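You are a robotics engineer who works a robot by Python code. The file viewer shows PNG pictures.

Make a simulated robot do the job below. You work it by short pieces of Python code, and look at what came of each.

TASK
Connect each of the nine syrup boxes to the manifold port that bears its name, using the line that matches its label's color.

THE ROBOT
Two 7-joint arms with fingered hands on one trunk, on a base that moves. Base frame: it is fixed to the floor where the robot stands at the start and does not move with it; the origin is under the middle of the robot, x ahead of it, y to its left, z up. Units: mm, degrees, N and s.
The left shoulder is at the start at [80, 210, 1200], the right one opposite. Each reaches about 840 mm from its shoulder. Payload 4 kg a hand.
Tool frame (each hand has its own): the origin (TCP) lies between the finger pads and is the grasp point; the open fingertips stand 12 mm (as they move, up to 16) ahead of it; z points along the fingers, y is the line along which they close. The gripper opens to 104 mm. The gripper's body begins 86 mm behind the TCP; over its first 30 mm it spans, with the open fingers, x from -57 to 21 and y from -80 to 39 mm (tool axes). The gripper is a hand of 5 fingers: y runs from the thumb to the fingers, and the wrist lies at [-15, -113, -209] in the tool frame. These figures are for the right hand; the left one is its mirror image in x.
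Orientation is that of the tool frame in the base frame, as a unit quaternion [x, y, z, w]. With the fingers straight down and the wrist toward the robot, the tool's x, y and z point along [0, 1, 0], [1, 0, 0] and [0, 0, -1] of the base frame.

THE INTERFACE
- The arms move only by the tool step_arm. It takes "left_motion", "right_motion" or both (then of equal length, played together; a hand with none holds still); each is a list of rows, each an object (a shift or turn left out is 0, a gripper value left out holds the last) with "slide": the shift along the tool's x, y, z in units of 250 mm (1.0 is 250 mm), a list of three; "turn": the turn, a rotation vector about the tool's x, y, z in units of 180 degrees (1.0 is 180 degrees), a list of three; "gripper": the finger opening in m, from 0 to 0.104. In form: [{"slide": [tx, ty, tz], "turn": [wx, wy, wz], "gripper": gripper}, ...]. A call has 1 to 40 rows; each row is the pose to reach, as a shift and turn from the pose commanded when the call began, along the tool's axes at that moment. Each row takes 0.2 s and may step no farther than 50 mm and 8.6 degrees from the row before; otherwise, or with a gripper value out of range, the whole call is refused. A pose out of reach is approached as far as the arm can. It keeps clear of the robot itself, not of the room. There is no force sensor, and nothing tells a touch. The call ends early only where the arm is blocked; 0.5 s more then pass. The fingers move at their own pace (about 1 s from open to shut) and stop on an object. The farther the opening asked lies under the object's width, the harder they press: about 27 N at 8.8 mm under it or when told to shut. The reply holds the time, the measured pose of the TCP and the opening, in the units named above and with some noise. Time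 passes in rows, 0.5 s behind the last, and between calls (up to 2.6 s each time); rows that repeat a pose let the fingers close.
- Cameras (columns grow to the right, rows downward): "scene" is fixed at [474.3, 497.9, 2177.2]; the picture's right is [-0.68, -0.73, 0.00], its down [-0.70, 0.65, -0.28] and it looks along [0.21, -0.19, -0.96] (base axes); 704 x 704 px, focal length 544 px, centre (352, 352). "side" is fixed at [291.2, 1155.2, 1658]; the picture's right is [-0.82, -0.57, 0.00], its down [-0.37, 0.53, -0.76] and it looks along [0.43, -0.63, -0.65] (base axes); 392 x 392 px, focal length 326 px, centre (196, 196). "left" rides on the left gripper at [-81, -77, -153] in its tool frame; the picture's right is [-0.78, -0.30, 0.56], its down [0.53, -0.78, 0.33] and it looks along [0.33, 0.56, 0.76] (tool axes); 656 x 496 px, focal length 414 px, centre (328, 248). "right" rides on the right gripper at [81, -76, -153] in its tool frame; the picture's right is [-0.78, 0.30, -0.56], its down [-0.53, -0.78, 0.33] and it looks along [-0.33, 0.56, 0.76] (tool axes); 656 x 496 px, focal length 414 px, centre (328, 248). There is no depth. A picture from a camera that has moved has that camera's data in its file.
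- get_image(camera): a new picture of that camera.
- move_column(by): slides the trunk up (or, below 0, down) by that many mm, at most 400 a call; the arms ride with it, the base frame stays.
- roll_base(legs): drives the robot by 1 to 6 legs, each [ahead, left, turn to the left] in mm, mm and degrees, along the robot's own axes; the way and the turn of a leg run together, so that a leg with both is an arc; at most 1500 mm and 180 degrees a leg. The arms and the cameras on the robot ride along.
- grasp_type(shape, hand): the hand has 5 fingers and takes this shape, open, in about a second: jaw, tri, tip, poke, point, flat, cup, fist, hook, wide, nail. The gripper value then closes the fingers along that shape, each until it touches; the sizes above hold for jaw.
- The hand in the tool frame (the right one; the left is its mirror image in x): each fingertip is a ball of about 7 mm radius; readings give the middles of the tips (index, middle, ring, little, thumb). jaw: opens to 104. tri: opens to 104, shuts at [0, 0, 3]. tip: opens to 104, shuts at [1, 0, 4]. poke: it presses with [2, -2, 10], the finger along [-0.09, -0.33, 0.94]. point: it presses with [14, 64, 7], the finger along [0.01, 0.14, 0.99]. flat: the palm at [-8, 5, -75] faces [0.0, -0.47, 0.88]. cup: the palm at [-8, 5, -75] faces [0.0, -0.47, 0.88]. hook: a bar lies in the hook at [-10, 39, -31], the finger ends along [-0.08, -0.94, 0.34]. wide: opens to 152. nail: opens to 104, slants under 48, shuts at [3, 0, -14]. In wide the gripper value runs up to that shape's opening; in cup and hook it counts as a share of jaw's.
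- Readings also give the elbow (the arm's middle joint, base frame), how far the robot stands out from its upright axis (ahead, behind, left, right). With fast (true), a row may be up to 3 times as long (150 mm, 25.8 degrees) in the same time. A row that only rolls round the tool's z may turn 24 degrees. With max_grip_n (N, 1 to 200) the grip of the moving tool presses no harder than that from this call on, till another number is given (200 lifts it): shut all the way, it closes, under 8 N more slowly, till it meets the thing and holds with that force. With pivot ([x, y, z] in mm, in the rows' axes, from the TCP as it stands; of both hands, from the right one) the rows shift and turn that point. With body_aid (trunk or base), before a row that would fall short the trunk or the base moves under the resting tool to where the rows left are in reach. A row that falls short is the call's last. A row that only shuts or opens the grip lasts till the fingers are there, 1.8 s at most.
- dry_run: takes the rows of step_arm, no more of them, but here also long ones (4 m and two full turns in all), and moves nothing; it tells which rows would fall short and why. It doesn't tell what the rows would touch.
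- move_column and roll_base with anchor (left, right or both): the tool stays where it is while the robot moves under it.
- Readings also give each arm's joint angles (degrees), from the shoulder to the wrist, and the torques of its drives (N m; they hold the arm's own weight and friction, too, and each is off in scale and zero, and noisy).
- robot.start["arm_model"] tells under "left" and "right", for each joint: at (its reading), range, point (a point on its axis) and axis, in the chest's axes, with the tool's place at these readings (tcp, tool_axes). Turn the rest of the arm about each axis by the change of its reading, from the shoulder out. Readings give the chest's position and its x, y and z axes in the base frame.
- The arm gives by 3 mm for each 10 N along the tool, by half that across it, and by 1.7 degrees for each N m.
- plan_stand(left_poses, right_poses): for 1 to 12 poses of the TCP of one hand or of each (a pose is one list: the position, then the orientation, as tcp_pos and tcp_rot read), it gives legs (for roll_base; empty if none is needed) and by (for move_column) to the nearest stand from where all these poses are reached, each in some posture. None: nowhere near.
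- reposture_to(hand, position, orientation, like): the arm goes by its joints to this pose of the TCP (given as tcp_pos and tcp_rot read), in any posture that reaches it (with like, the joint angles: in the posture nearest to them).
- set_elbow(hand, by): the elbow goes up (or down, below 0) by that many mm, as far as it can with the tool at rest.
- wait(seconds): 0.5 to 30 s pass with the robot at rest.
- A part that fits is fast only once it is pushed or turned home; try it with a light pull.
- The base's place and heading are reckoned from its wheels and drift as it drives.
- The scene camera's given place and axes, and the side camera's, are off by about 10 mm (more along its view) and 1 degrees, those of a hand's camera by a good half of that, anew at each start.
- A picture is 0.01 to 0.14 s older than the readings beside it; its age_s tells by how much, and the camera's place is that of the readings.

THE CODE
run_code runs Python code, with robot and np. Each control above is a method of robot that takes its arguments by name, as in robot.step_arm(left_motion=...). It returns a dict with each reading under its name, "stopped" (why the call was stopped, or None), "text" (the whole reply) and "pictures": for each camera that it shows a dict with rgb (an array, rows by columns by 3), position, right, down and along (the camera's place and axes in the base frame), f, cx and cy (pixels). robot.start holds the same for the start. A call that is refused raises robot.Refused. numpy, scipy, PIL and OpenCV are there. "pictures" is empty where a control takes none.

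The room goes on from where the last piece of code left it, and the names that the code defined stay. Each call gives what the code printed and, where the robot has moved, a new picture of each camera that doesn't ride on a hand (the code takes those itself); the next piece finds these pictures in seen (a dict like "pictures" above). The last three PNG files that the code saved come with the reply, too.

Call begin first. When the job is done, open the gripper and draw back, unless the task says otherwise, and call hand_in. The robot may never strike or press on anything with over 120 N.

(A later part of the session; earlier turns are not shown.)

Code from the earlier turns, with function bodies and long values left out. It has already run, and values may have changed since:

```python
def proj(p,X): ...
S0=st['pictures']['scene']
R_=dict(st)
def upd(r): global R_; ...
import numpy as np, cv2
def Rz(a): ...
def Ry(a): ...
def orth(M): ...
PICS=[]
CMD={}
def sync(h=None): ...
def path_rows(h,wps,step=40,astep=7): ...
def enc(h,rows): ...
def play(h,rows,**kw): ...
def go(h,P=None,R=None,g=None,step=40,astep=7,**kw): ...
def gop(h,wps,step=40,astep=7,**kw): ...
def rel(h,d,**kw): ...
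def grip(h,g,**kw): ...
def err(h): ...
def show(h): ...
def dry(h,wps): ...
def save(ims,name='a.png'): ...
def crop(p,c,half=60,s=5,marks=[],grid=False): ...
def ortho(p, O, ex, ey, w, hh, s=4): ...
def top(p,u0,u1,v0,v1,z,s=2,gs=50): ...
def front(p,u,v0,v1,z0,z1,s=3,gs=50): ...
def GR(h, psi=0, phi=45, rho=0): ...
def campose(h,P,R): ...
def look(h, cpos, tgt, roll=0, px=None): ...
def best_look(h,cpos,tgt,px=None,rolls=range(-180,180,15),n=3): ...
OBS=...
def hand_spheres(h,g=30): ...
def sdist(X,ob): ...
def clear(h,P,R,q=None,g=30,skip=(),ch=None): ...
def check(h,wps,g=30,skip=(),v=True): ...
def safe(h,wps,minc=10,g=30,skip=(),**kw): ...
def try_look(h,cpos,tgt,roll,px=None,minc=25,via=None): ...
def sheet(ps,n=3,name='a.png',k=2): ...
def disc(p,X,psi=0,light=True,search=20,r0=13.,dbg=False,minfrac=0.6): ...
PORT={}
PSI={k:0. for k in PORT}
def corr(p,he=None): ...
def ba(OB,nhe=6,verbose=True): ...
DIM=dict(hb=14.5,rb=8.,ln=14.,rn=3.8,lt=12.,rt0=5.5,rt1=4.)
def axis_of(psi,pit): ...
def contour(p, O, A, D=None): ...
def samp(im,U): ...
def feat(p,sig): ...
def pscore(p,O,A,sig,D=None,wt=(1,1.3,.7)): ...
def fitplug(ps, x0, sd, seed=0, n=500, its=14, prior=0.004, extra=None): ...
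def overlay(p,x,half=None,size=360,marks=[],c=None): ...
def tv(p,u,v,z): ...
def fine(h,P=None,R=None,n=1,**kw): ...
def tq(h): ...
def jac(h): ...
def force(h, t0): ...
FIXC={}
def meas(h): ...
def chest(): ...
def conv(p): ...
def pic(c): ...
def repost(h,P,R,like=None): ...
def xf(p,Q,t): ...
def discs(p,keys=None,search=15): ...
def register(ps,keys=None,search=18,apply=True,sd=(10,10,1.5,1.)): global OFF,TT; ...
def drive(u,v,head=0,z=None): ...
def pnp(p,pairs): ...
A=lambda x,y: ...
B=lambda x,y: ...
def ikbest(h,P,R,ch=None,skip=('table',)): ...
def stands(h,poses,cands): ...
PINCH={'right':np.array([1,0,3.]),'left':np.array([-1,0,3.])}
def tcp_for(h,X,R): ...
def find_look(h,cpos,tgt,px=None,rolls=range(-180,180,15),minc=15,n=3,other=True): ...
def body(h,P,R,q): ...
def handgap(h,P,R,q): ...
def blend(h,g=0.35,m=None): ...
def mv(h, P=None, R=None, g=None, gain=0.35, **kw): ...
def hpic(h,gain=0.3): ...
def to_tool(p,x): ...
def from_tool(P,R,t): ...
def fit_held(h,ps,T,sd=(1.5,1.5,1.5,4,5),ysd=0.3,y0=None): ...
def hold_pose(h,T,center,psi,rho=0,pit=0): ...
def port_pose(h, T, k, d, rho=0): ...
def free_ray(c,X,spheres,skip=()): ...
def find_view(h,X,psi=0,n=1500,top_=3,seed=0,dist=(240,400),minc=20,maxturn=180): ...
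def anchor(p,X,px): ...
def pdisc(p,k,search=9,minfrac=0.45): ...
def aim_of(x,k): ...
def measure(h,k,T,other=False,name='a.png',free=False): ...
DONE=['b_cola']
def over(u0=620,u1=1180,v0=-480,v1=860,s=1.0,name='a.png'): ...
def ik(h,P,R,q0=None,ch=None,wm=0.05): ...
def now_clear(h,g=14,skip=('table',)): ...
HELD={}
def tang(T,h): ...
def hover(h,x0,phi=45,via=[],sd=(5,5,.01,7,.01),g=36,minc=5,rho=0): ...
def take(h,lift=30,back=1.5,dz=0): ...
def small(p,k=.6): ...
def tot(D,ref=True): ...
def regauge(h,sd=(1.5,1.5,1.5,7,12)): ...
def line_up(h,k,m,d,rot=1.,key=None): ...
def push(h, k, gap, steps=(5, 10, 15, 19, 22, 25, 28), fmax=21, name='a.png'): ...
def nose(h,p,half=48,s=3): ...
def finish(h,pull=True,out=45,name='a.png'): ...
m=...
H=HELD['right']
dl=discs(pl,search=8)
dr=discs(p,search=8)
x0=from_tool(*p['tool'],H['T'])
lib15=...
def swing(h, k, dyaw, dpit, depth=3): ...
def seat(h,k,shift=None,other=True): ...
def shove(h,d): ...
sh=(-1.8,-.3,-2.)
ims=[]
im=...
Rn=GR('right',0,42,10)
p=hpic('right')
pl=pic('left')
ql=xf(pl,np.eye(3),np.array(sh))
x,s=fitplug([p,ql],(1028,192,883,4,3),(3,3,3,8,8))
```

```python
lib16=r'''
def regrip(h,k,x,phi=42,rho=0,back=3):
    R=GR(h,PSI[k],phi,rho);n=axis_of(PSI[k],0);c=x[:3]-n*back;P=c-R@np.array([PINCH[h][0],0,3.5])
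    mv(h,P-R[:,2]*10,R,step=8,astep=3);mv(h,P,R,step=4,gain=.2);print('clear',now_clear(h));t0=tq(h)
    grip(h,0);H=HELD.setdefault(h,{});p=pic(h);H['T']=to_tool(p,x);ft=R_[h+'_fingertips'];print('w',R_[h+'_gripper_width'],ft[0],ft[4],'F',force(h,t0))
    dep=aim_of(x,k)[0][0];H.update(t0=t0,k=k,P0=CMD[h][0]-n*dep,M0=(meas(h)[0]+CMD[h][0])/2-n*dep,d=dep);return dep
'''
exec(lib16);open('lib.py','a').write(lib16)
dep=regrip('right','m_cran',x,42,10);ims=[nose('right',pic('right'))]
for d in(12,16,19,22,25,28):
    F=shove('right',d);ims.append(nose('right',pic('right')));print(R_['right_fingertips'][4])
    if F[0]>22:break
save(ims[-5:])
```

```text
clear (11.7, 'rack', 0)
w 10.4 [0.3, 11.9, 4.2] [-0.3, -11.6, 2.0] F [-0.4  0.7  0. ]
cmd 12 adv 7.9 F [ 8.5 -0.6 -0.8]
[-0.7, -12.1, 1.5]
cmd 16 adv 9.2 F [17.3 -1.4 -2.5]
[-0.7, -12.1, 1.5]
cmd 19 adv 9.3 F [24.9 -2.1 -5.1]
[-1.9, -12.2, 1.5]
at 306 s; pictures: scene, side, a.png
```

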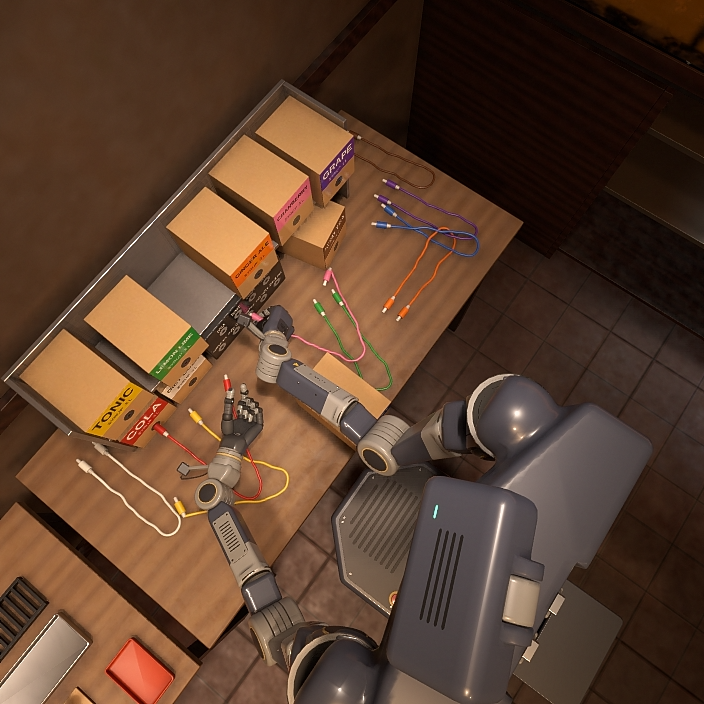

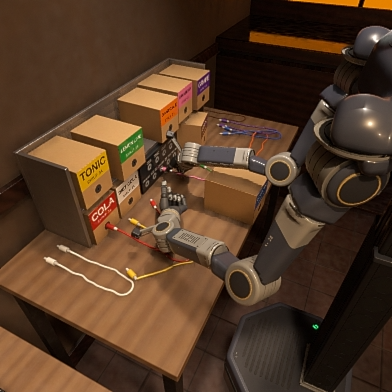

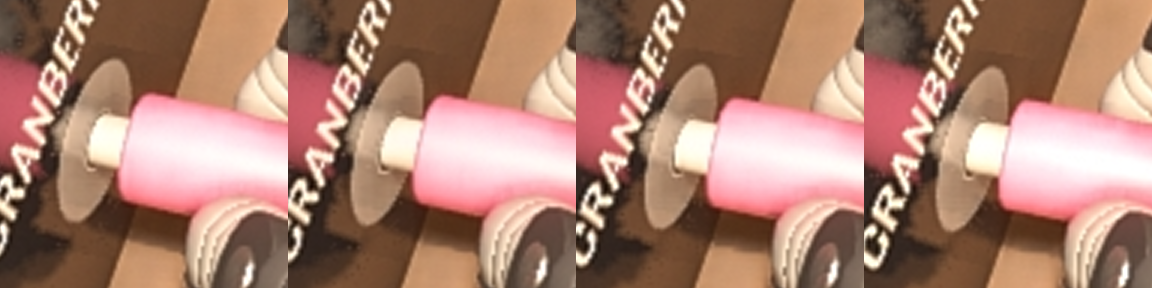

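```python
ims=[]
e,im=seat('right','m_cran',sh);ims.append(im);print(err('right'),chest()[0])
F=shove('right',15);e,im=seat('right','m_cran',sh);ims.append(im);print(err('right'),chest()[0])
F=shove('right',9);e,im=seat('right','m_cran',sh);ims.append(im);print(err('right'),chest()[0])
save(ims)
```

```text
seat tip [8.3 0.1 2.3] yaw 4.4 pitch 4.8 s 0.28 T [ 3.6 -0.3  4.7] (37.5, -5.3) thumb [-1.9, -12.2, 1.5]
(array([-10. ,  -0.2,   1.3]), array([-0. ,  0.4, -0.1])) [ 364.2  389.  1340.2]
cmd 15 adv 9.8 F [11.7  1.  -1.1]
   seat tip [ 8.8 -0.1  1.4] yaw 4.7 pitch 5.1 s 0.27 T [ 3.7 -0.8  2.9] (37.5, -5.6) thumb [-3.1, -11.7, 1.0]
(array([-5.6, -0.1,  1.4]), array([ 0.1,  0.4, -0.1])) [ 365.8  388.5 1339.6]
cmd 9 adv 8.9 F [2.8 1.  0.5]
   seat tip [ 7.9 -0.4 -0.2] yaw 3.3 pitch 0.4 s 0.26 T [ 3.1 -0.2  3.8] (42.2, -3.3) thumb [-2.4, -10.7, 2.4]
(array([-0.4, -1.7, -0.3]), array([0.1, 0.1, 0. ])) [ 369.3  387.8 1341.1]
at 307 s; pictures: scene, side, a.png
```

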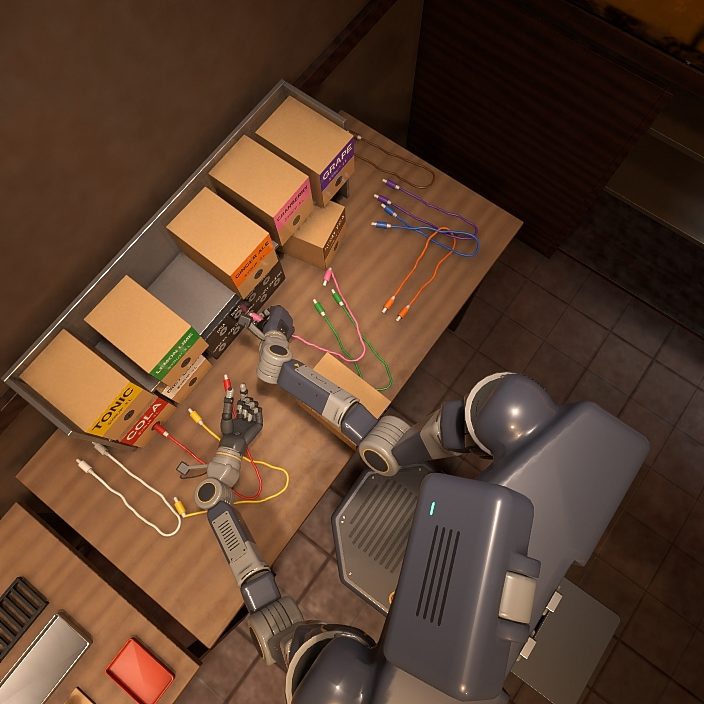

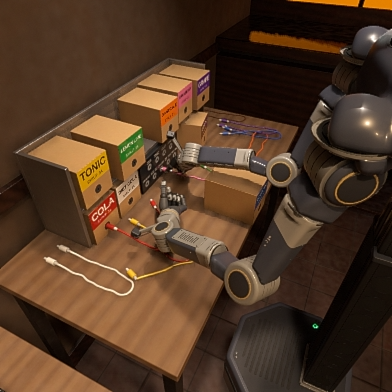

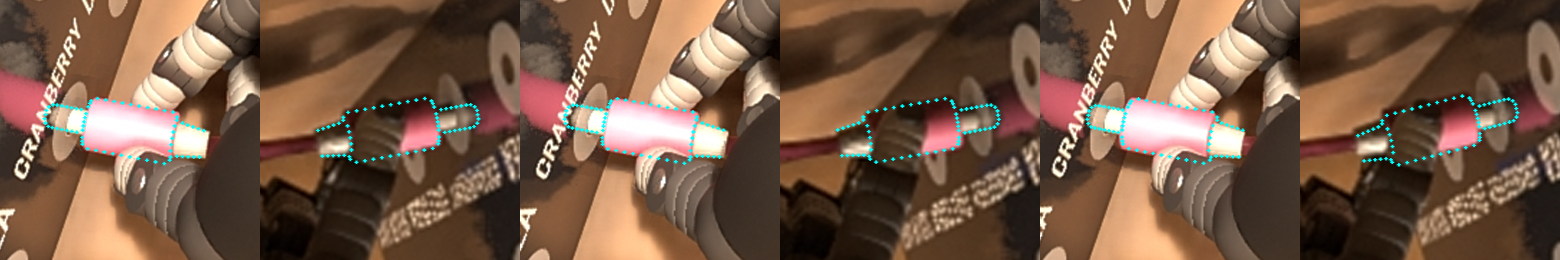

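```python
H=HELD['right'];H['P0']=H['P0']+[0,2,0];ims=[]
F=shove('right',9);e,im=seat('right','m_cran',sh)
for d in(13,17,20):
    F=shove('right',d);e,im=seat('right','m_cran',sh);ims.append(nose('right',PICS[-2]))
    if F[0]>20:break
save(ims)
```

```text
cmd 9 adv 8.7 F [ 7.2  1.4 -1.7]
   seat tip [ 7.6 -0.3 -0.3] yaw 2.6 pitch 0.1 s 0.27 T [3.4 0.1 4.3] (42.3, -2.6) thumb [-2.4, -10.7, 2.4]
cmd 13 adv 9.5 F [12.3  0.7 -3.4]
   seat tip [6.5 0.8 1. ] yaw 3.0 pitch 2.8 s 0.28 T [ 4.  -0.4  3.4] (39.6, -3.6) thumb [-2.4, -10.7, 2.4]
cmd 17 adv 10.6 F [16.2  0.4 -2.1]
   seat tip [7.4 0.4 1.3] yaw 3.8 pitch 4.0 s 0.28 T [ 3.5 -0.8  2.5] (38.4, -4.8) thumb [-3.1, -10.7, 1.5]
cmd 20 adv 11.0 F [24.   0.2 -6.3]
   seat tip [7.8 0.9 3. ] yaw 4.5 pitch 5.5 s 0.28 T [ 2.3 -0.6  2.4] (36.9, -5.8) thumb [-3.6, -10.5, 0.8]
at 309 s; pictures: scene, side, a.png
```

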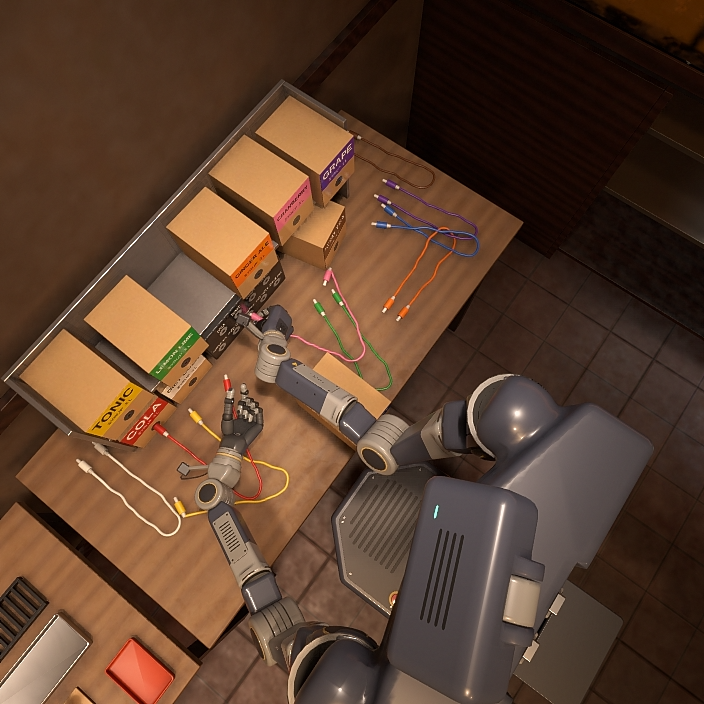

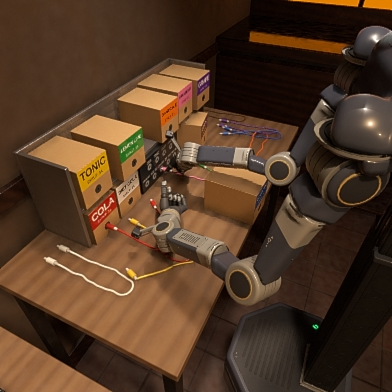

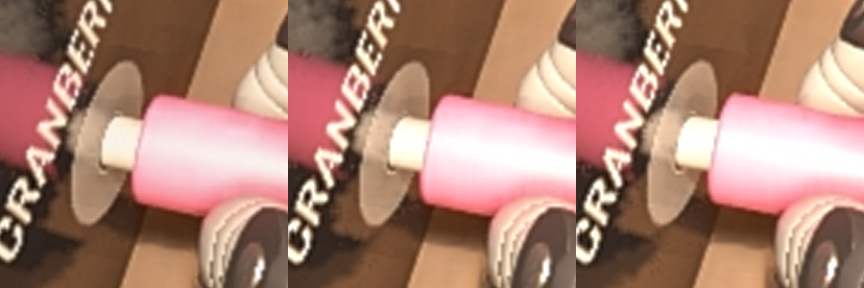

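```python
ims=[];F=shove('right',17)
for dv,dz in[(0,1.5),(0,1.5),(1,1),(1.5,0)]:
    H['P0']=H['P0']+[0,dv,dz];F=shove('right',18);e,im=seat('right','m_cran',sh);ims.append(nose('right',PICS[-2]))
    if e[0][0]>11:break
save(ims)
```

```text
cmd 17 adv 11.0 F [16.6  0.6 -4.3]
cmd 18 adv 11.1 F [20.8  1.4 -4.1]
   seat tip [7.9 0.6 1.4] yaw 4.0 pitch 3.3 s 0.25 T [ 1.8 -0.2  3. ] (39.0, -5.0) thumb [-4.9, -11.1, 1.0]
cmd 18 adv 11.3 F [14.2  1.8  1. ]
   seat tip [ 6.9 -0.5  0.9] yaw 4.3 pitch 3.6 s 0.27 T [1.2 0.4 4.4] (38.6, -5.2) thumb [-4.9, -11.1, 1.0]
cmd 18 adv 12.4 F [14.   3.2  0.7]
   seat tip [8.9 0.7 2.9] yaw 4.7 pitch 4.5 s 0.26 T [ 1.7 -0.1  2.9] (38.0, -5.8) thumb [-4.2, -11.2, 0.7]
cmd 18 adv 11.1 F [17.   4.6 -1.3]
   seat tip [7.4 0.8 2.3] yaw 4.1 pitch 4.9 s 0.26 T [1.5 0.2 3.4] (37.4, -5.6) thumb [-4.2, -11.2, 0.7]
at 312 s; pictures: scene, side, a.png
```

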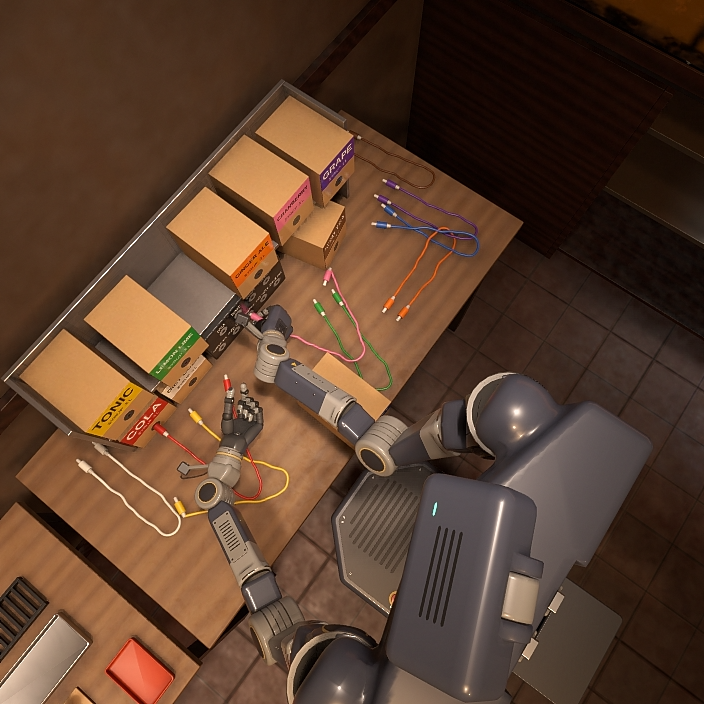

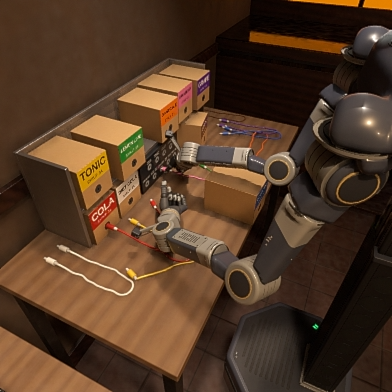

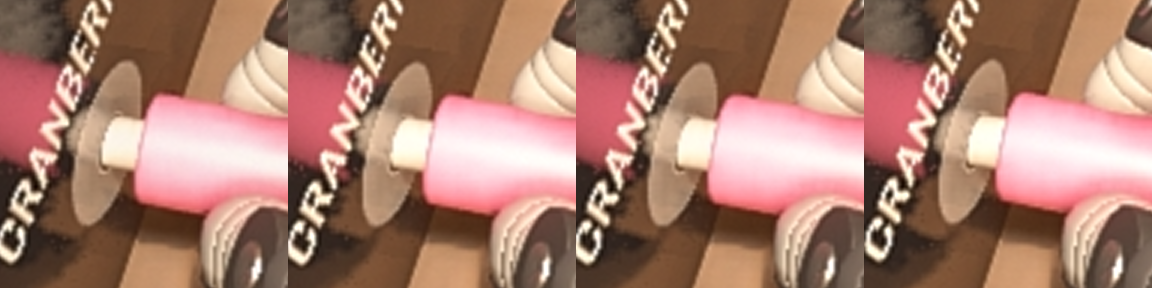

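```python
F=shove('right',10);grip('right',30)
p=hpic('right');pl=pic('left');ql=xf(pl,np.eye(3),np.array(sh))
x,s=fitplug([p,ql],(1028,192,883,2,2),(2,2,2,5,5));print('free',x,s,aim_of(x,'m_cran'))
dep=regrip('right','m_cran',x,42,10,back=6);ims=[]
e,im=seat('right','m_cran',sh)
for dv,dz,d in[(1.2,.6,dep+2),(1.2,.8,dep+4.5),(1,.8,dep+7),(.8,.6,dep+10),(.5,.4,dep+13)]:
    H['P0']=H['P0']+[0,dv,dz];F=shove('right',round(d,1));e,im=seat('right','m_cran',sh);ims.append(nose('right',PICS[-2]))
    if e[0][0]>13 or F[0]>22:break
save(ims)
```

```text
cmd 10 adv 10.4 F [-1.5  5.7  2.4]
free [1029.3  192.8  883.1    0.3    2.4] 0.26175285515893565 (array([ 8.6,  0.2, -0.1]), np.float64(0.2603644262508543), np.float64(2.3588417760589806))
clear (12.9, 'rack', 0)
w 10.7 [0.8, 12.4, 3.9] [-0.3, -11.6, 1.7] F [ 2.1 -0.3 -0.3]
   seat tip [ 8.2 -0.5 -0.4] yaw 1.2 pitch 1.4 s 0.25 T [5.2 0.2 6.2] (40.8, -1.2) thumb [-0.3, -11.6, 1.7]
cmd 10.6 adv 9.3 F [ 5.9  0.6 -0.8]
   seat tip [8.  0.9 1.3] yaw 2.4 pitch 3.5 s 0.25 T [6.1 0.  5.5] (38.9, -3.1) thumb [-0.3, -11.6, 1.7]
cmd 13.1 adv 10.3 F [12.5  0.7 -2.1]
   seat tip [8.5 0.5 2.4] yaw 1.6 pitch 3.3 s 0.25 T [ 6.  -0.3  4.3] (38.8, -2.4) thumb [-0.3, -11.6, 1.7]
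cmd 15.6 adv 11.6 F [15.2  2.2 -1.6]
   seat tip [8.3 0.9 3. ] yaw 0.9 pitch 4.5 s 0.24 T [ 6.3 -0.6  3.1] (37.4, -2.1) thumb [-1.1, -11.6, 2.3]
cmd 18.6 adv 14.5 F [14.1  3.3 -1.2]
   seat tip [13.2  1.6  2.3] yaw 2.4 pitch 2.5 s 0.22 T [ 5.9 -0.6  3.5] (39.6, -3.3) thumb [-0.3, -10.6, 2.0]
at 320 s; pictures: scene, side, a.png
```

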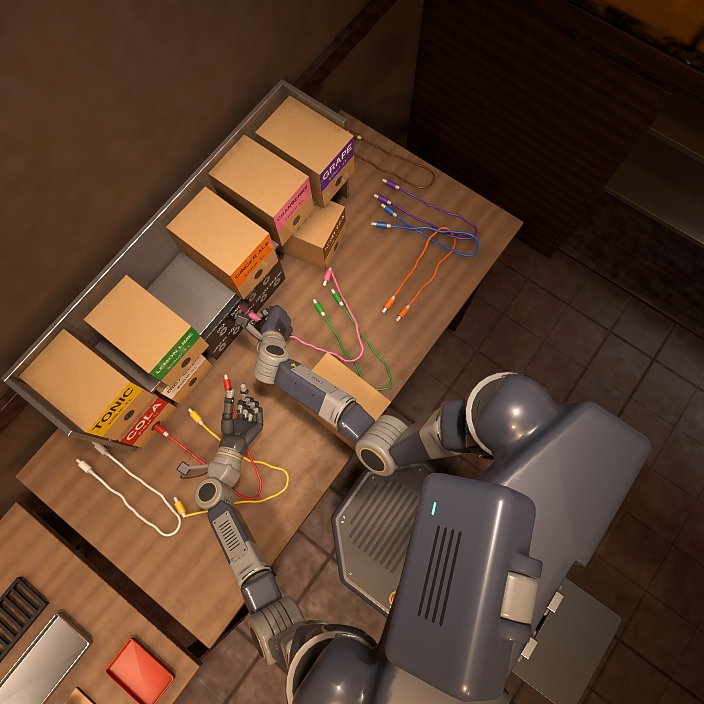

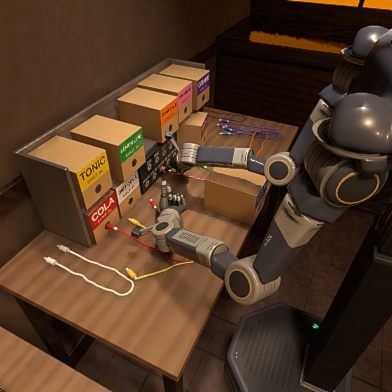

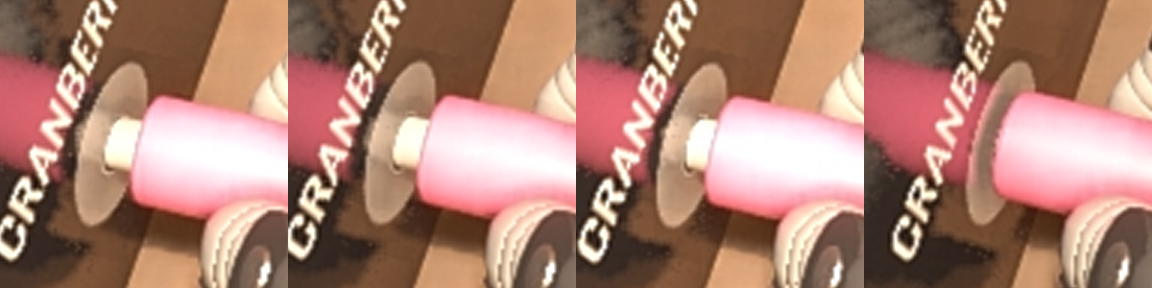

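```python
H['P0']=H['P0']+[0,-1.5,-.8];F=shove('right',21.5);e,im=seat('right','m_cran',sh)
H['P0']=H['P0']+[0,-2,-1.5]
finish('right');DONE.append('m_cran')
```

```text
cmd 21.5 adv 16.2 F [18.3  1.7 -3.9]
   seat tip [13.9  0.9  1.7] yaw 1.6 pitch 3.3 s 0.21 T [ 5.9 -0.6  3.2] (38.8, -2.7) thumb [-1.0, -10.6, 2.2]
eased [-4.2  1.6  0.8] adv 14.1
pull [-2.5 -0.  -0.5] adv 13.9
at 325 s; pictures: scene, side, a.png
```

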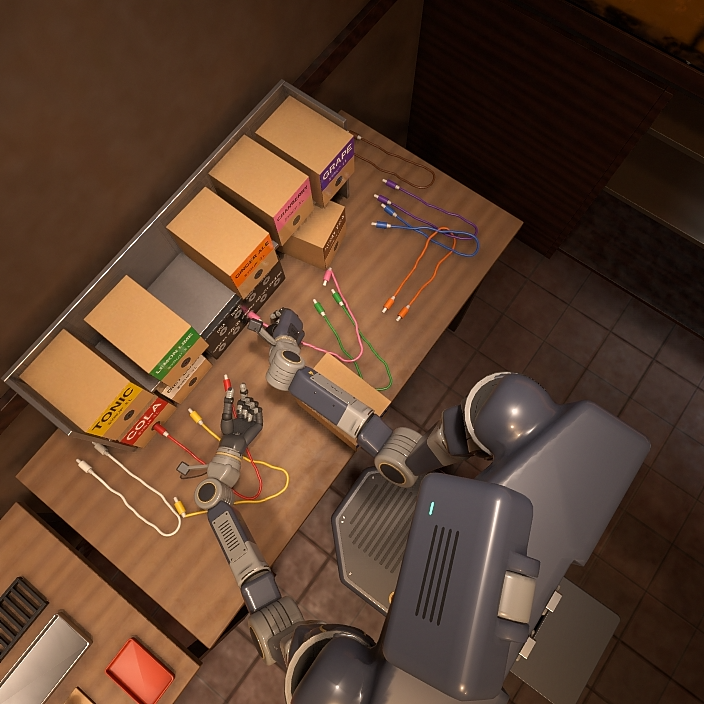

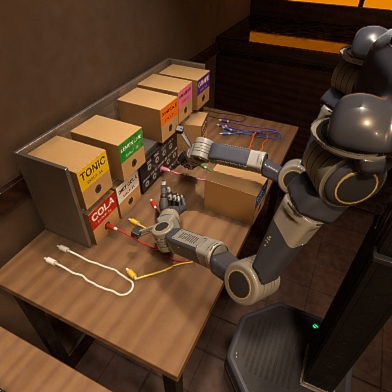

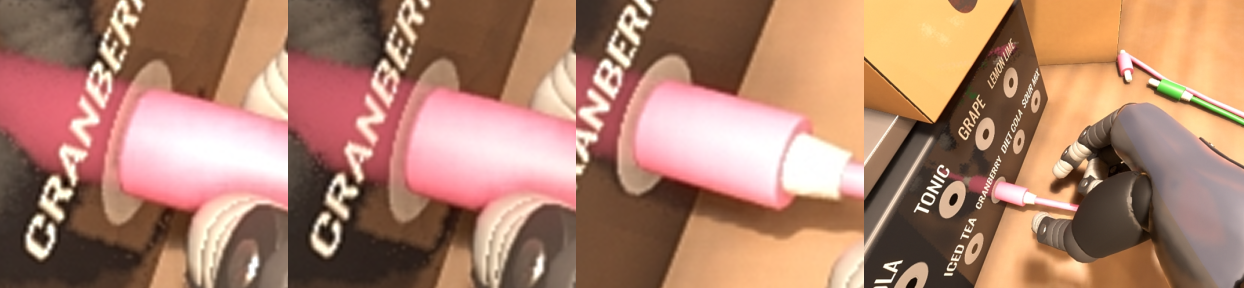

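```python
safe('left',[(CMD['left'][0]+[-50,150,140],None)])
safe('right',[(CMD['right'][0]+[-30,0,70],None),((900,60,1060),GR('right',20,40))],minc=8,g=34)
p=hpic('right');sc=pic('scene')
save([top(p,820,1040,-150,130,858,s=2.2,gs=20),top(sc,620,1080,-480,250,858,s=1.05,gs=50)])
```

```text
check left clear (65.4, 'table', 11, array([918.7, 390.1, 982.9])) margin 38 ikerr 0.0 qend [ 63.7  20.1 -56.1  87.1  92.9 -76.6 118.8]
check right clear (42.0, 'sour', 14, array([973.6, 189.2, 950.4])) margin 37 ikerr 0.0 qend [-12.   11.4  28.6 110.2 -15.5 -68.5  64.5]
at 329 s; pictures: scene, side, a.png
```

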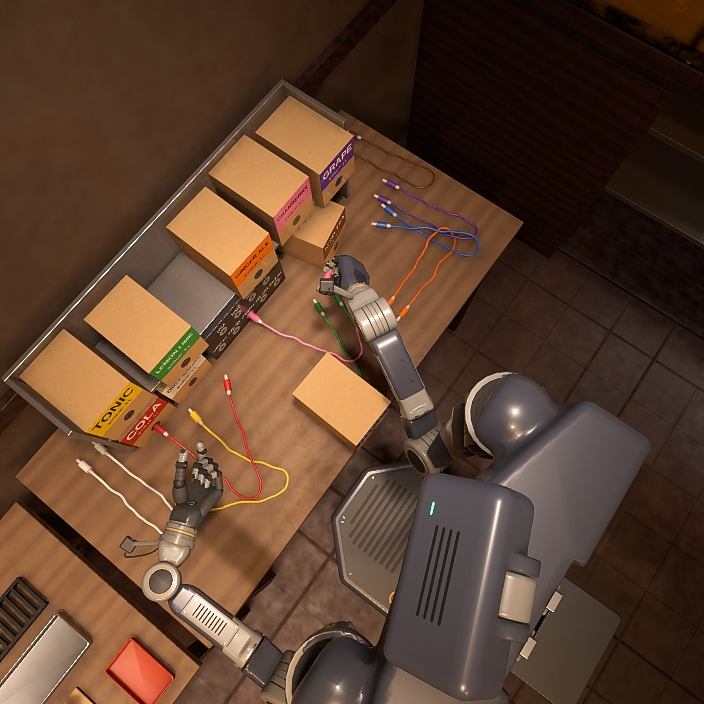

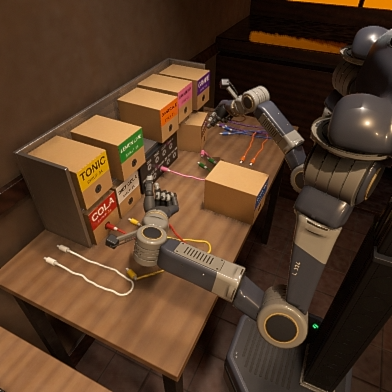

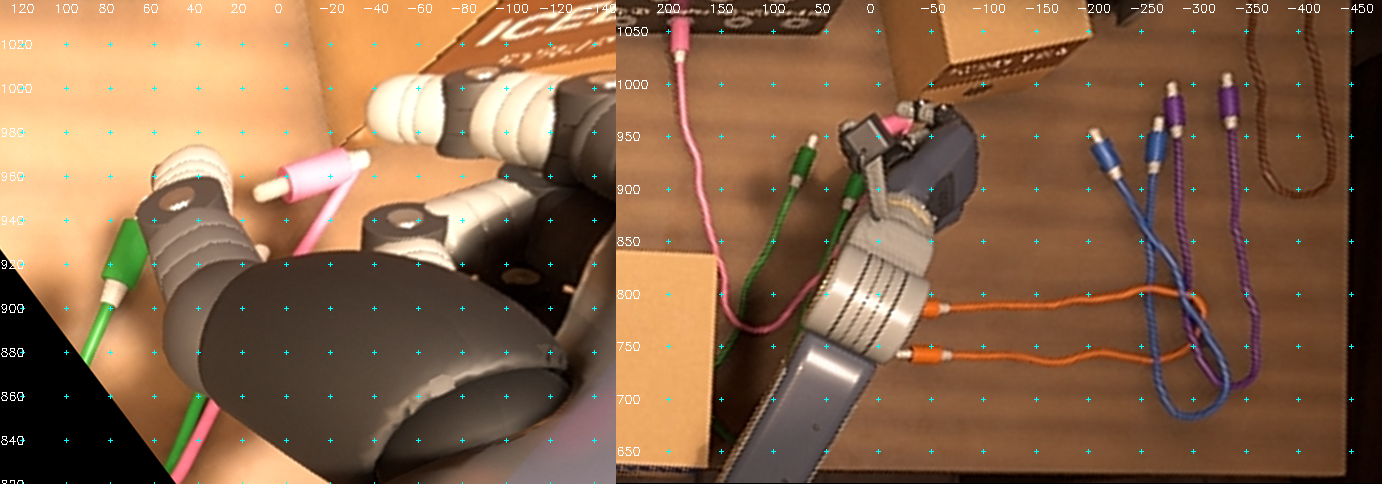

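```python
upd(robot.grasp_type(shape='poke',hand='right'));print(R_['right_fingertips'])
BALL=np.array(R_['right_fingertips'][0])
Rk=GR('right',-10,25)
safe('right',[(np.array([925,0,930])-Rk@BALL,Rk)],g=5,minc=5);blend('right',.7)
mv('right',np.array([938,-2,890])-Rk@BALL,Rk,step=12);print(now_clear('right',5))
p=hpic('right');save([top(p,860,1020,-100,80,857,s=3.5,gs=20),small(p,.9)])
```

```text
[[1.2, 4.9, 4.8], [-8.1, -2.9, -46.5], [-24.6, -6.3, -49.1], [-38.2, -8.6, -54.8], [11.0, 1.0, -37.8]]
check right clear (35.0, 'tea', 0, array([922.8,   5.4, 933.8])) margin 44 ikerr 0.0 qend [-16.5  26.7  35.4  74.1 -51.2 -70.9  95.8]
(22.2, 'tea', 0)
at 333 s; pictures: scene, side, a.png
```

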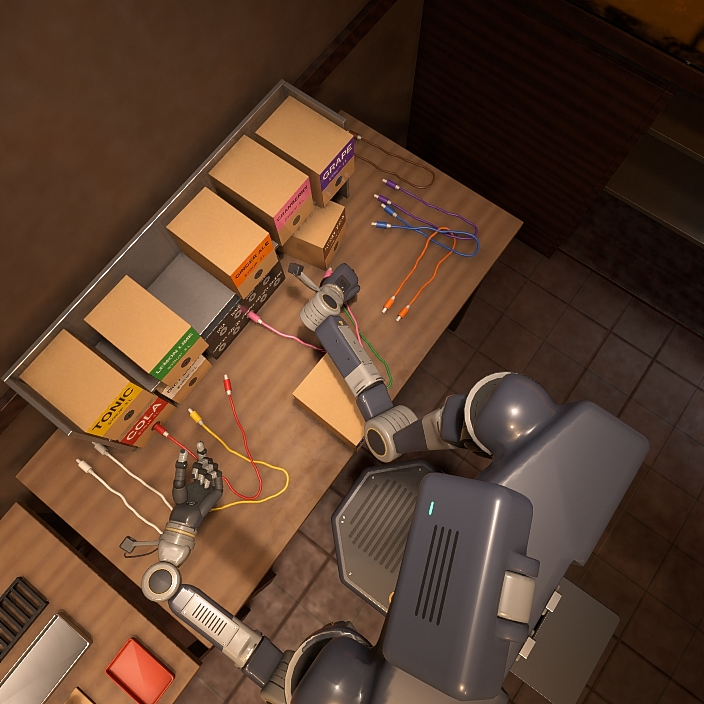

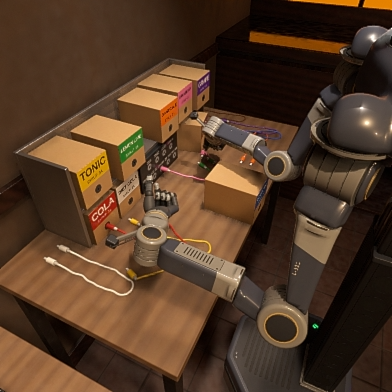

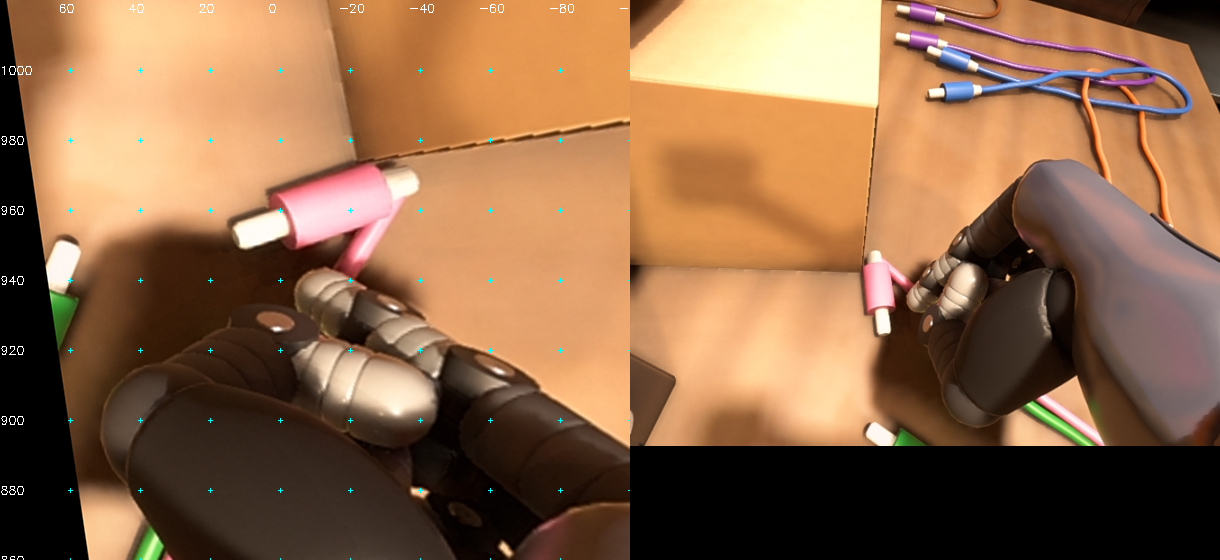

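```python
t0=tq('right')
go('right',np.array([938,-1,859.5])-Rk@BALL,Rk,step=8);print(err('right')[0],force('right',t0))
go('right',np.array([893,-62,859.5])-Rk@BALL,Rk,step=6);print(err('right')[0],force('right',t0))
p1=pic('right')
go('right',CMD['right'][0]+[4,5,6],step=4);go('right',CMD['right'][0]+[-10,10,60],step=15);blend('right')
p=hpic('right');save([top(p1,840,1020,-140,60,857,s=2.5,gs=20),top(p,840,1020,-140,60,857,s=2.5,gs=20)])
```

```text
[-0.1  0.1  1.4] [-2.2  1.8  1.3]
[-0.9 -1.1 -1.9] [-0.1 -1.  -1.2]
at 341 s; pictures: scene, side, a.png
```

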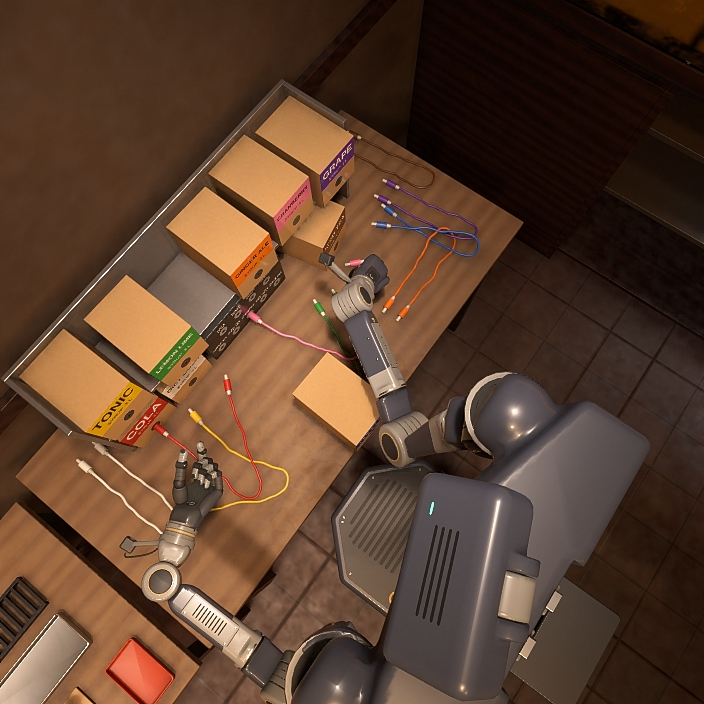

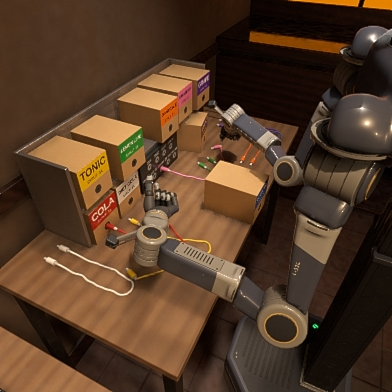

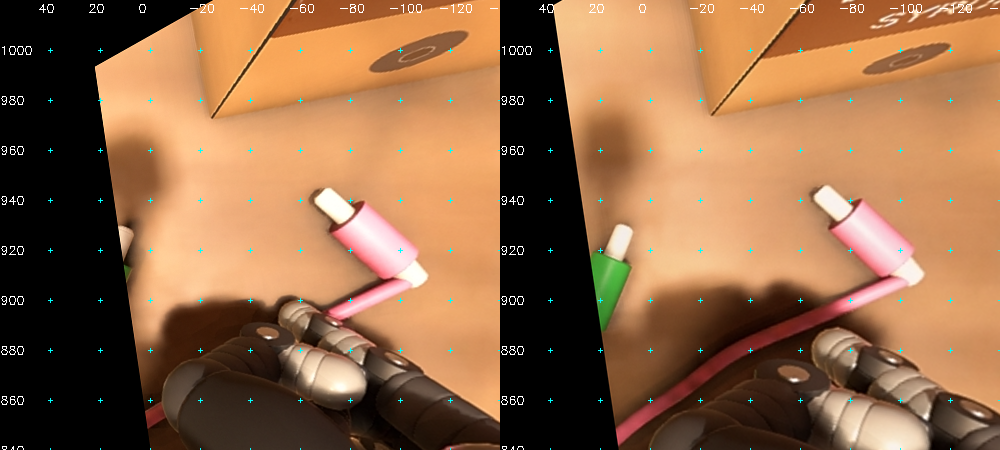

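```python
rel('right',(0,0,30))
ok=hover('right',(924,-88,858,48),phi=45,g=30)
if ok: take('right',lift=25,back=1)
```

```text
check right clear (35.2, 'table', 1, array([ 907.4, -106.5,  901.4])) margin 50 ikerr 0.0 qend [ 35.3  30.4  30.6  52.4  40.8 -59.5 -22.5]
hover [923.1 -85.5 858.   47.1   0. ] 0.34 [924.5 -86.1 858.   49.6   0. ] 0.35 clear (42.7, 'tea', 0)
down [ 1.7 -0.7  0.5] [ 0.5  0.7 -2.9]
y raw 0.7 tips 0.1 gap 28.0
held w 9.2 9.8 T [-0.   0.5  4.7] (46.4, -7.9) score 0.37
at 352 s; pictures: scene, side, a.png
```

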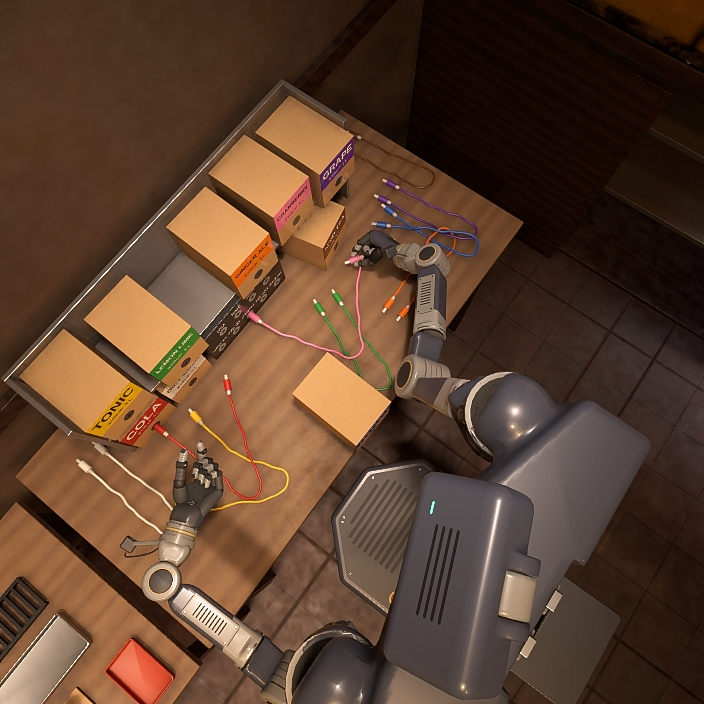

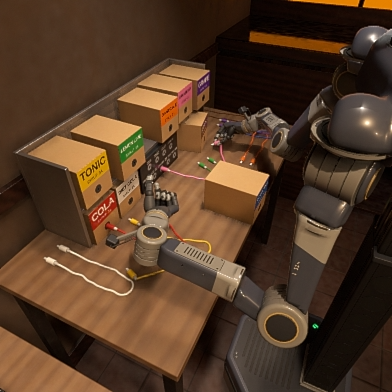

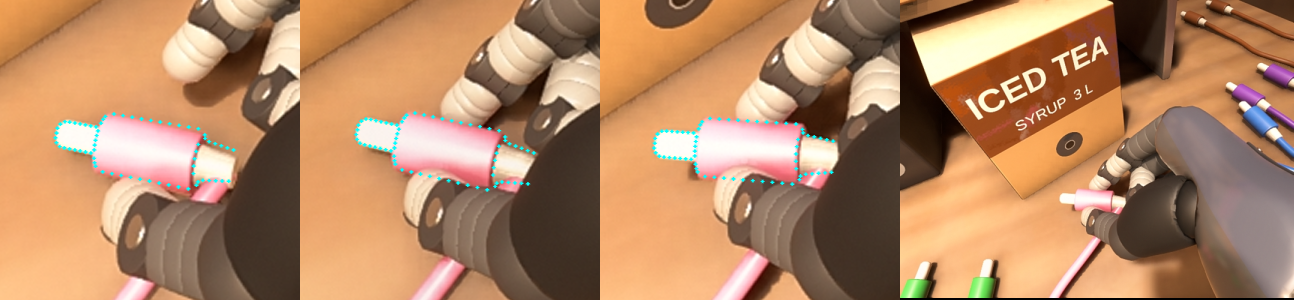

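```python
PSI['b_tea']=9.5;OBS['tea']=((986+95*np.cos(np.radians(9.5)),-84+95*np.sin(np.radians(9.5)),916),(95,62,66),9.5)
sc0=conv(S0);sc0.update(FIXC['scene']);sc0['cam']='scene'
save([top(sc0,1000,1260,-260,640,1137,s=1.7,gs=50)],'c.png')
T=HELD['right']['T'];P,R=port_pose('right',T,'b_cran',30)
safe('right',[((915,-70,940),GR('right',30,45)),((950,-35,1030),R),(P,R)],g=14,step=14,astep=3,minc=8);blend('right',.6)
im,p=regauge('right');show('right');register([p],apply=False)
vs=find_view('left',PORT['b_cran'],n=3000)
save([im,small(p)])
```

```text
check right clear (26.8, 'upR', 0, array([ 984.8,  -25.2, 1042.6])) margin 54 ikerr 0.0 qend [ -6.1  28.7  24.4  80.9 -45.7 -60.8  99.7]
gauge T [0.1 0.6 4.5] (45.9, -8.2) score 0.32 w 9.9 x [ 989.5  -23.9 1040.9    0.5    0.2]
right P [ 986.4  -23.3 1044.9] err [0.5 0.4 0.9] [ 0.   0.  -0.1] w 9.9 q [-28.   40.7  62.4  81.4 -58.  -48.1  86.4] t 356.9
register: too few 2
at 357 s; pictures: scene, side, c.png, a.png
```

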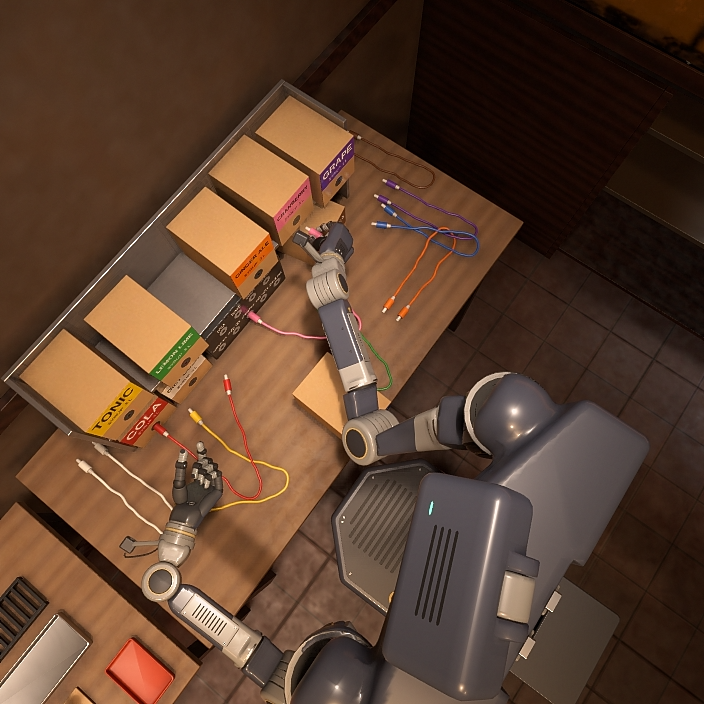

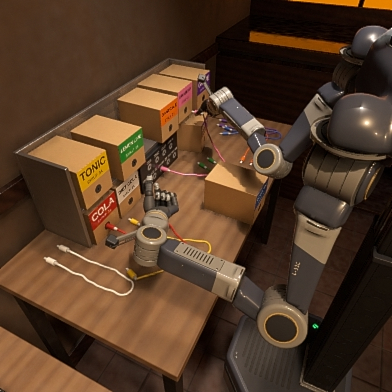

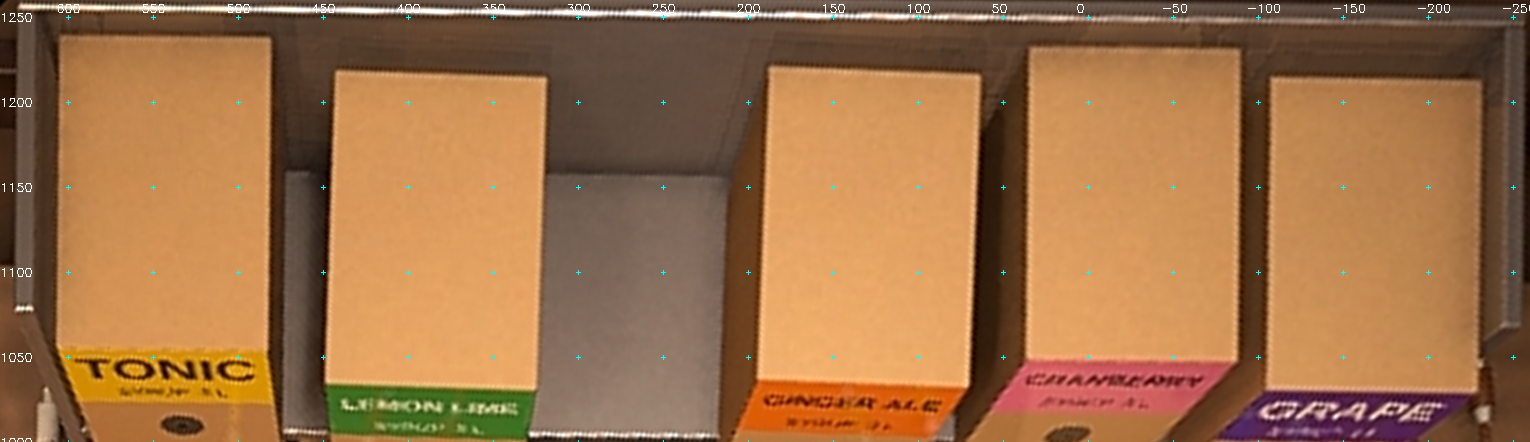

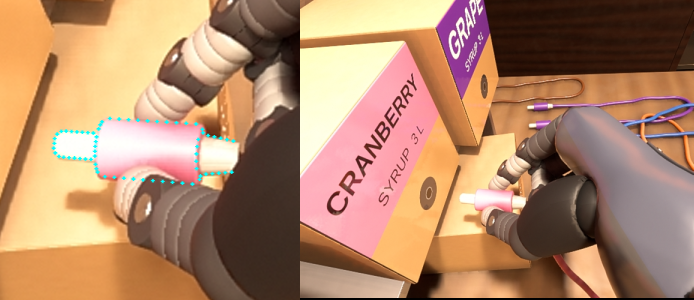

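```python
PSI.update(b_tonic=-.5,b_lemon=-2.,b_ginger=-2.2,b_cran=-.6,b_grape=-.6,b_diet=-.5)
for k in PSI:
    if k[0]=='m':PSI[k]=-.5
for sd_ in(0,1,2):
    x,s=fitplug([m['p']],m['x'],(2,3,5,4,5),seed=sd_,its=18,prior=.001);print('old free',to_tool(m['p'],x)[0],round(s,3),'two',m['T2'][0])
for sd_ in(0,1,2):
    x,s=fitplug([p],from_tool(*p['tool'],HELD['right']['T']),(2,3,5,4,5),seed=sd_,its=18,prior=.001);print('now free',to_tool(p,x)[0],round(s,3))
print(R_['right_fingertips'])
```

```text
old free [1.7 1.9 5.1] 0.299 two [2.  1.4 4.3]
old free [1.7 1.8 5. ] 0.299 two [2.  1.4 4.3]
old free [1.7 1.8 5. ] 0.299 two [2.  1.4 4.3]
now free [-2.3  2.7  8.3] 0.328
now free [-1.1  1.9  7.1] 0.324
now free [-1.   1.8  7. ] 0.324
[[2.9, 11.6, 3.4], [-8.7, -1.9, -59.1], [-25.0, -5.0, -65.2], [-35.8, -6.1, -69.9], [-1.6, -12.1, 2.0]]
at 357 s; pictures: none, as the robot has not moved
```

```python
lib17=r'''
def sety(h,y): T=HELD[h]['T'];HELD[h]['T']=(np.array([T[0][0],y,T[0][2]]),T[1]);HELD[h]['y']=y
def approach(h,k,other=False,name='c.png',tol=0.9,ds=(12,3)):
    H=HELD[h]
    if 'y' in H: sety(h,H['y'])
    m=measure(h,k,H['T'],other,name)
    seq=[(d,1. if i==0 else .7) for i,d in enumerate(ds)]+[(ds[-1],.0)]*3
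    for i,(d,rot) in enumerate(seq):
        line_up(h,k,m,d,rot);H['T']=m['T']
        if 'y' in H: sety(h,H['y'])
        m=measure(h,k,H['T'],other,name);e=m.get('e2',m['e'])
        if i>=len(ds)-1 and np.hypot(e[1],e[2])<tol:break
    H['T']=m['T'];H['m']=m;H['e']=e;print('clear',now_clear(h,14,skip=('table',)));return e
def gauge_in(h,k):
    H=HELD[h];p=pic(h);x,s,T=fit_held(h,[p],H['T'],sd=(2,1.2,1.2,4,4),ysd=.6);a=axis_of(x[3],x[4]);H['T']=(np.array([T[0][0],H['T'][0][1]*.7+T[0][1]*.3,T[0][2]]),T[1])
    best=None;L=DIM['hb']+DIM['ln']
    for dep in(H.get('dep',2),H.get('dep',2)+4,14):
        d=disc(p,x[:3]+a*(L-min(dep,14.4)),PSI[k],k[0]=='m',search=3,r0=13.,dbg=True)
        if d and abs(d['r']-13.2)<1.5 and(best is None or d['frac']>best['frac']):best=d
    dep=np.nan;lat=np.nan
    if best is not None and best['frac']>.25:
        ss=np.linspace(5,40,141);U=proj(p,x[:3]+ss[:,None]*a);dd=np.linalg.norm(U-best['px'],axis=1);dep=L-ss[dd.argmin()];lat=dd.min();H['dep']=max(dep,0)
    print('      depth %.1f (off %.1f px) yaw %.1f pitch %.1f s %.2f'%(dep,lat,x[3]-PSI[k],x[4],s),'T',T[0])
    H['x']=x;return dep,x[3]-PSI[k],x[4],nose(h,p)
def insert(h,k,gap,fmax=23,name='a.png',dmax=50,rho=0):
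    H=HELD[h];n=axis_of(PSI[k],0);H.update(t0=tq(h),P0=CMD[h][0]+n*gap,M0=(meas(h)[0]+CMD[h][0])/2+n*gap,k=k,dep=2,bias=np.zeros(3));H['Pb']=H['P0'].copy()
    return press(h,4,fmax,name,dmax)
def press(h,d,fmax=23,name='a.png',dmax=50,step=3):
    H=HELD[h];k=H['k'];n=axis_of(PSI[k],0);left=Rz(PSI[k])@np.array([0,1.,0]);ims=[];sg=1 if h=='right' else -1;fb=0;home=False;Fp=0
    while d<=dmax:
        H['P0']=H['Pb']+H['bias'];F=shove(h,round(d,1));dep,yw,pt,im=gauge_in(h,k);ims.append(im)
        if dep>12.6:
            home=True
            if F[0]>10:break
        if F[0]>fmax or(F[0]>8 and dep<2.5):break
        Fn=min(max(F[0],0)+3,16) if dep>5 else max(F[0],0)*.5
        Fp=max(Fp,Fn)
        if dep>3 and not home: fb=np.clip(fb+0.25*np.clip(yw,-5,5),-2.5,3.5)
        H['bias']=left*(sg*0.14*Fp+fb)+np.array([0,0,0.14*Fp])
        d+=step
    save(ims[-6:],name);print('HOME' if home else 'NOT home','bias',H['bias']);return home
def done(h,**kw):
    H=HELD[h];H['P0']=H['Pb']+H['bias']*.2;finish(h,**kw);DONE.append(H['k'])
'''
exec(lib17);open('lib.py','a').write(lib17)
sety('right',-0.1)
e=approach('right','b_cran')
if np.hypot(e[1],e[2])<1.2: ok=insert('right','b_cran',-e[0])
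```

```text
own: shift [-0.6  0.  -0.4] tip-port [-29.6   2.5   1.7] yaw 0.3 pitch -0.5 score 0.32 T [ 0.4 -0.   3.6] frac 1.00
own: shift [-1.5 -0.2 -0.7] tip-port [-11.9  -2.3  -3. ] yaw 0.2 pitch -1.2 score 0.34 T [ 0.6 -0.1  3.2] frac 1.00
own: shift [ 0.3 -0.4  0.3] tip-port [-4.8  1.3  1.4] yaw 0.4 pitch -1.1 score 0.35 T [ 0.6 -0.1  3.1] frac 0.90
own: shift [-1.3  0.4 -0.8] tip-port [-2.  -0.5  0.6] yaw 0.6 pitch -0.6 score 0.35 T [ 0.6 -0.1  3.2] frac 0.89
clear (-2.6, 'upR', 0)
cmd 4 adv 3.4 F [1.  0.4 0.3]
      depth 2.9 (off 1.3 px) yaw 2.9 pitch -2.6 s 0.30 T [ 0.2 -0.1  3.1]
cmd 7 adv 5.9 F [ 4.3 -0.9 -0.3]
      depth 4.4 (off 1.7 px) yaw 2.7 pitch -2.8 s 0.30 T [ 0.1 -0.1  3. ]
cmd 10 adv 7.0 F [ 5.9 -1.  -0.9]
      depth 4.9 (off 1.3 px) yaw 1.1 pitch -1.8 s 0.29 T [-1.  -0.   2.5]
cmd 13 adv 9.9 F [2.2 1.6 1.3]
      depth 8.1 (off 1.5 px) yaw 1.0 pitch -2.5 s 0.26 T [-1.3  0.1  2.6]
cmd 16 adv 11.3 F [10.1 -1.3  0.7]
      depth 8.4 (off 1.5 px) yaw 1.5 pitch -2.5 s 0.26 T [-1.8 -0.1  1.7]
cmd 19 adv 12.4 F [12.1  1.   0.8]
      depth 9.1 (off 1.3 px) yaw 2.1 pitch -1.9 s 0.25 T [-1.9 -0.   1. ]
cmd 22 adv 13.5 F [13.7  3.3  2. ]
      depth 9.6 (off 1.5 px) yaw 2.0 pitch -2.2 s 0.25 T [-2.3 -0.   0.4]
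cmd 25 adv 18.6 F [14.8  1.9 -0.5]
      depth 13.4 (off 1.8 px) yaw 3.4 pitch 1.2 s 0.22 T [-2.  -0.1  0.2]
HOME bias [0.1 4.9 2.2]
at 365 s; pictures: scene, side, c.png, a.png
```

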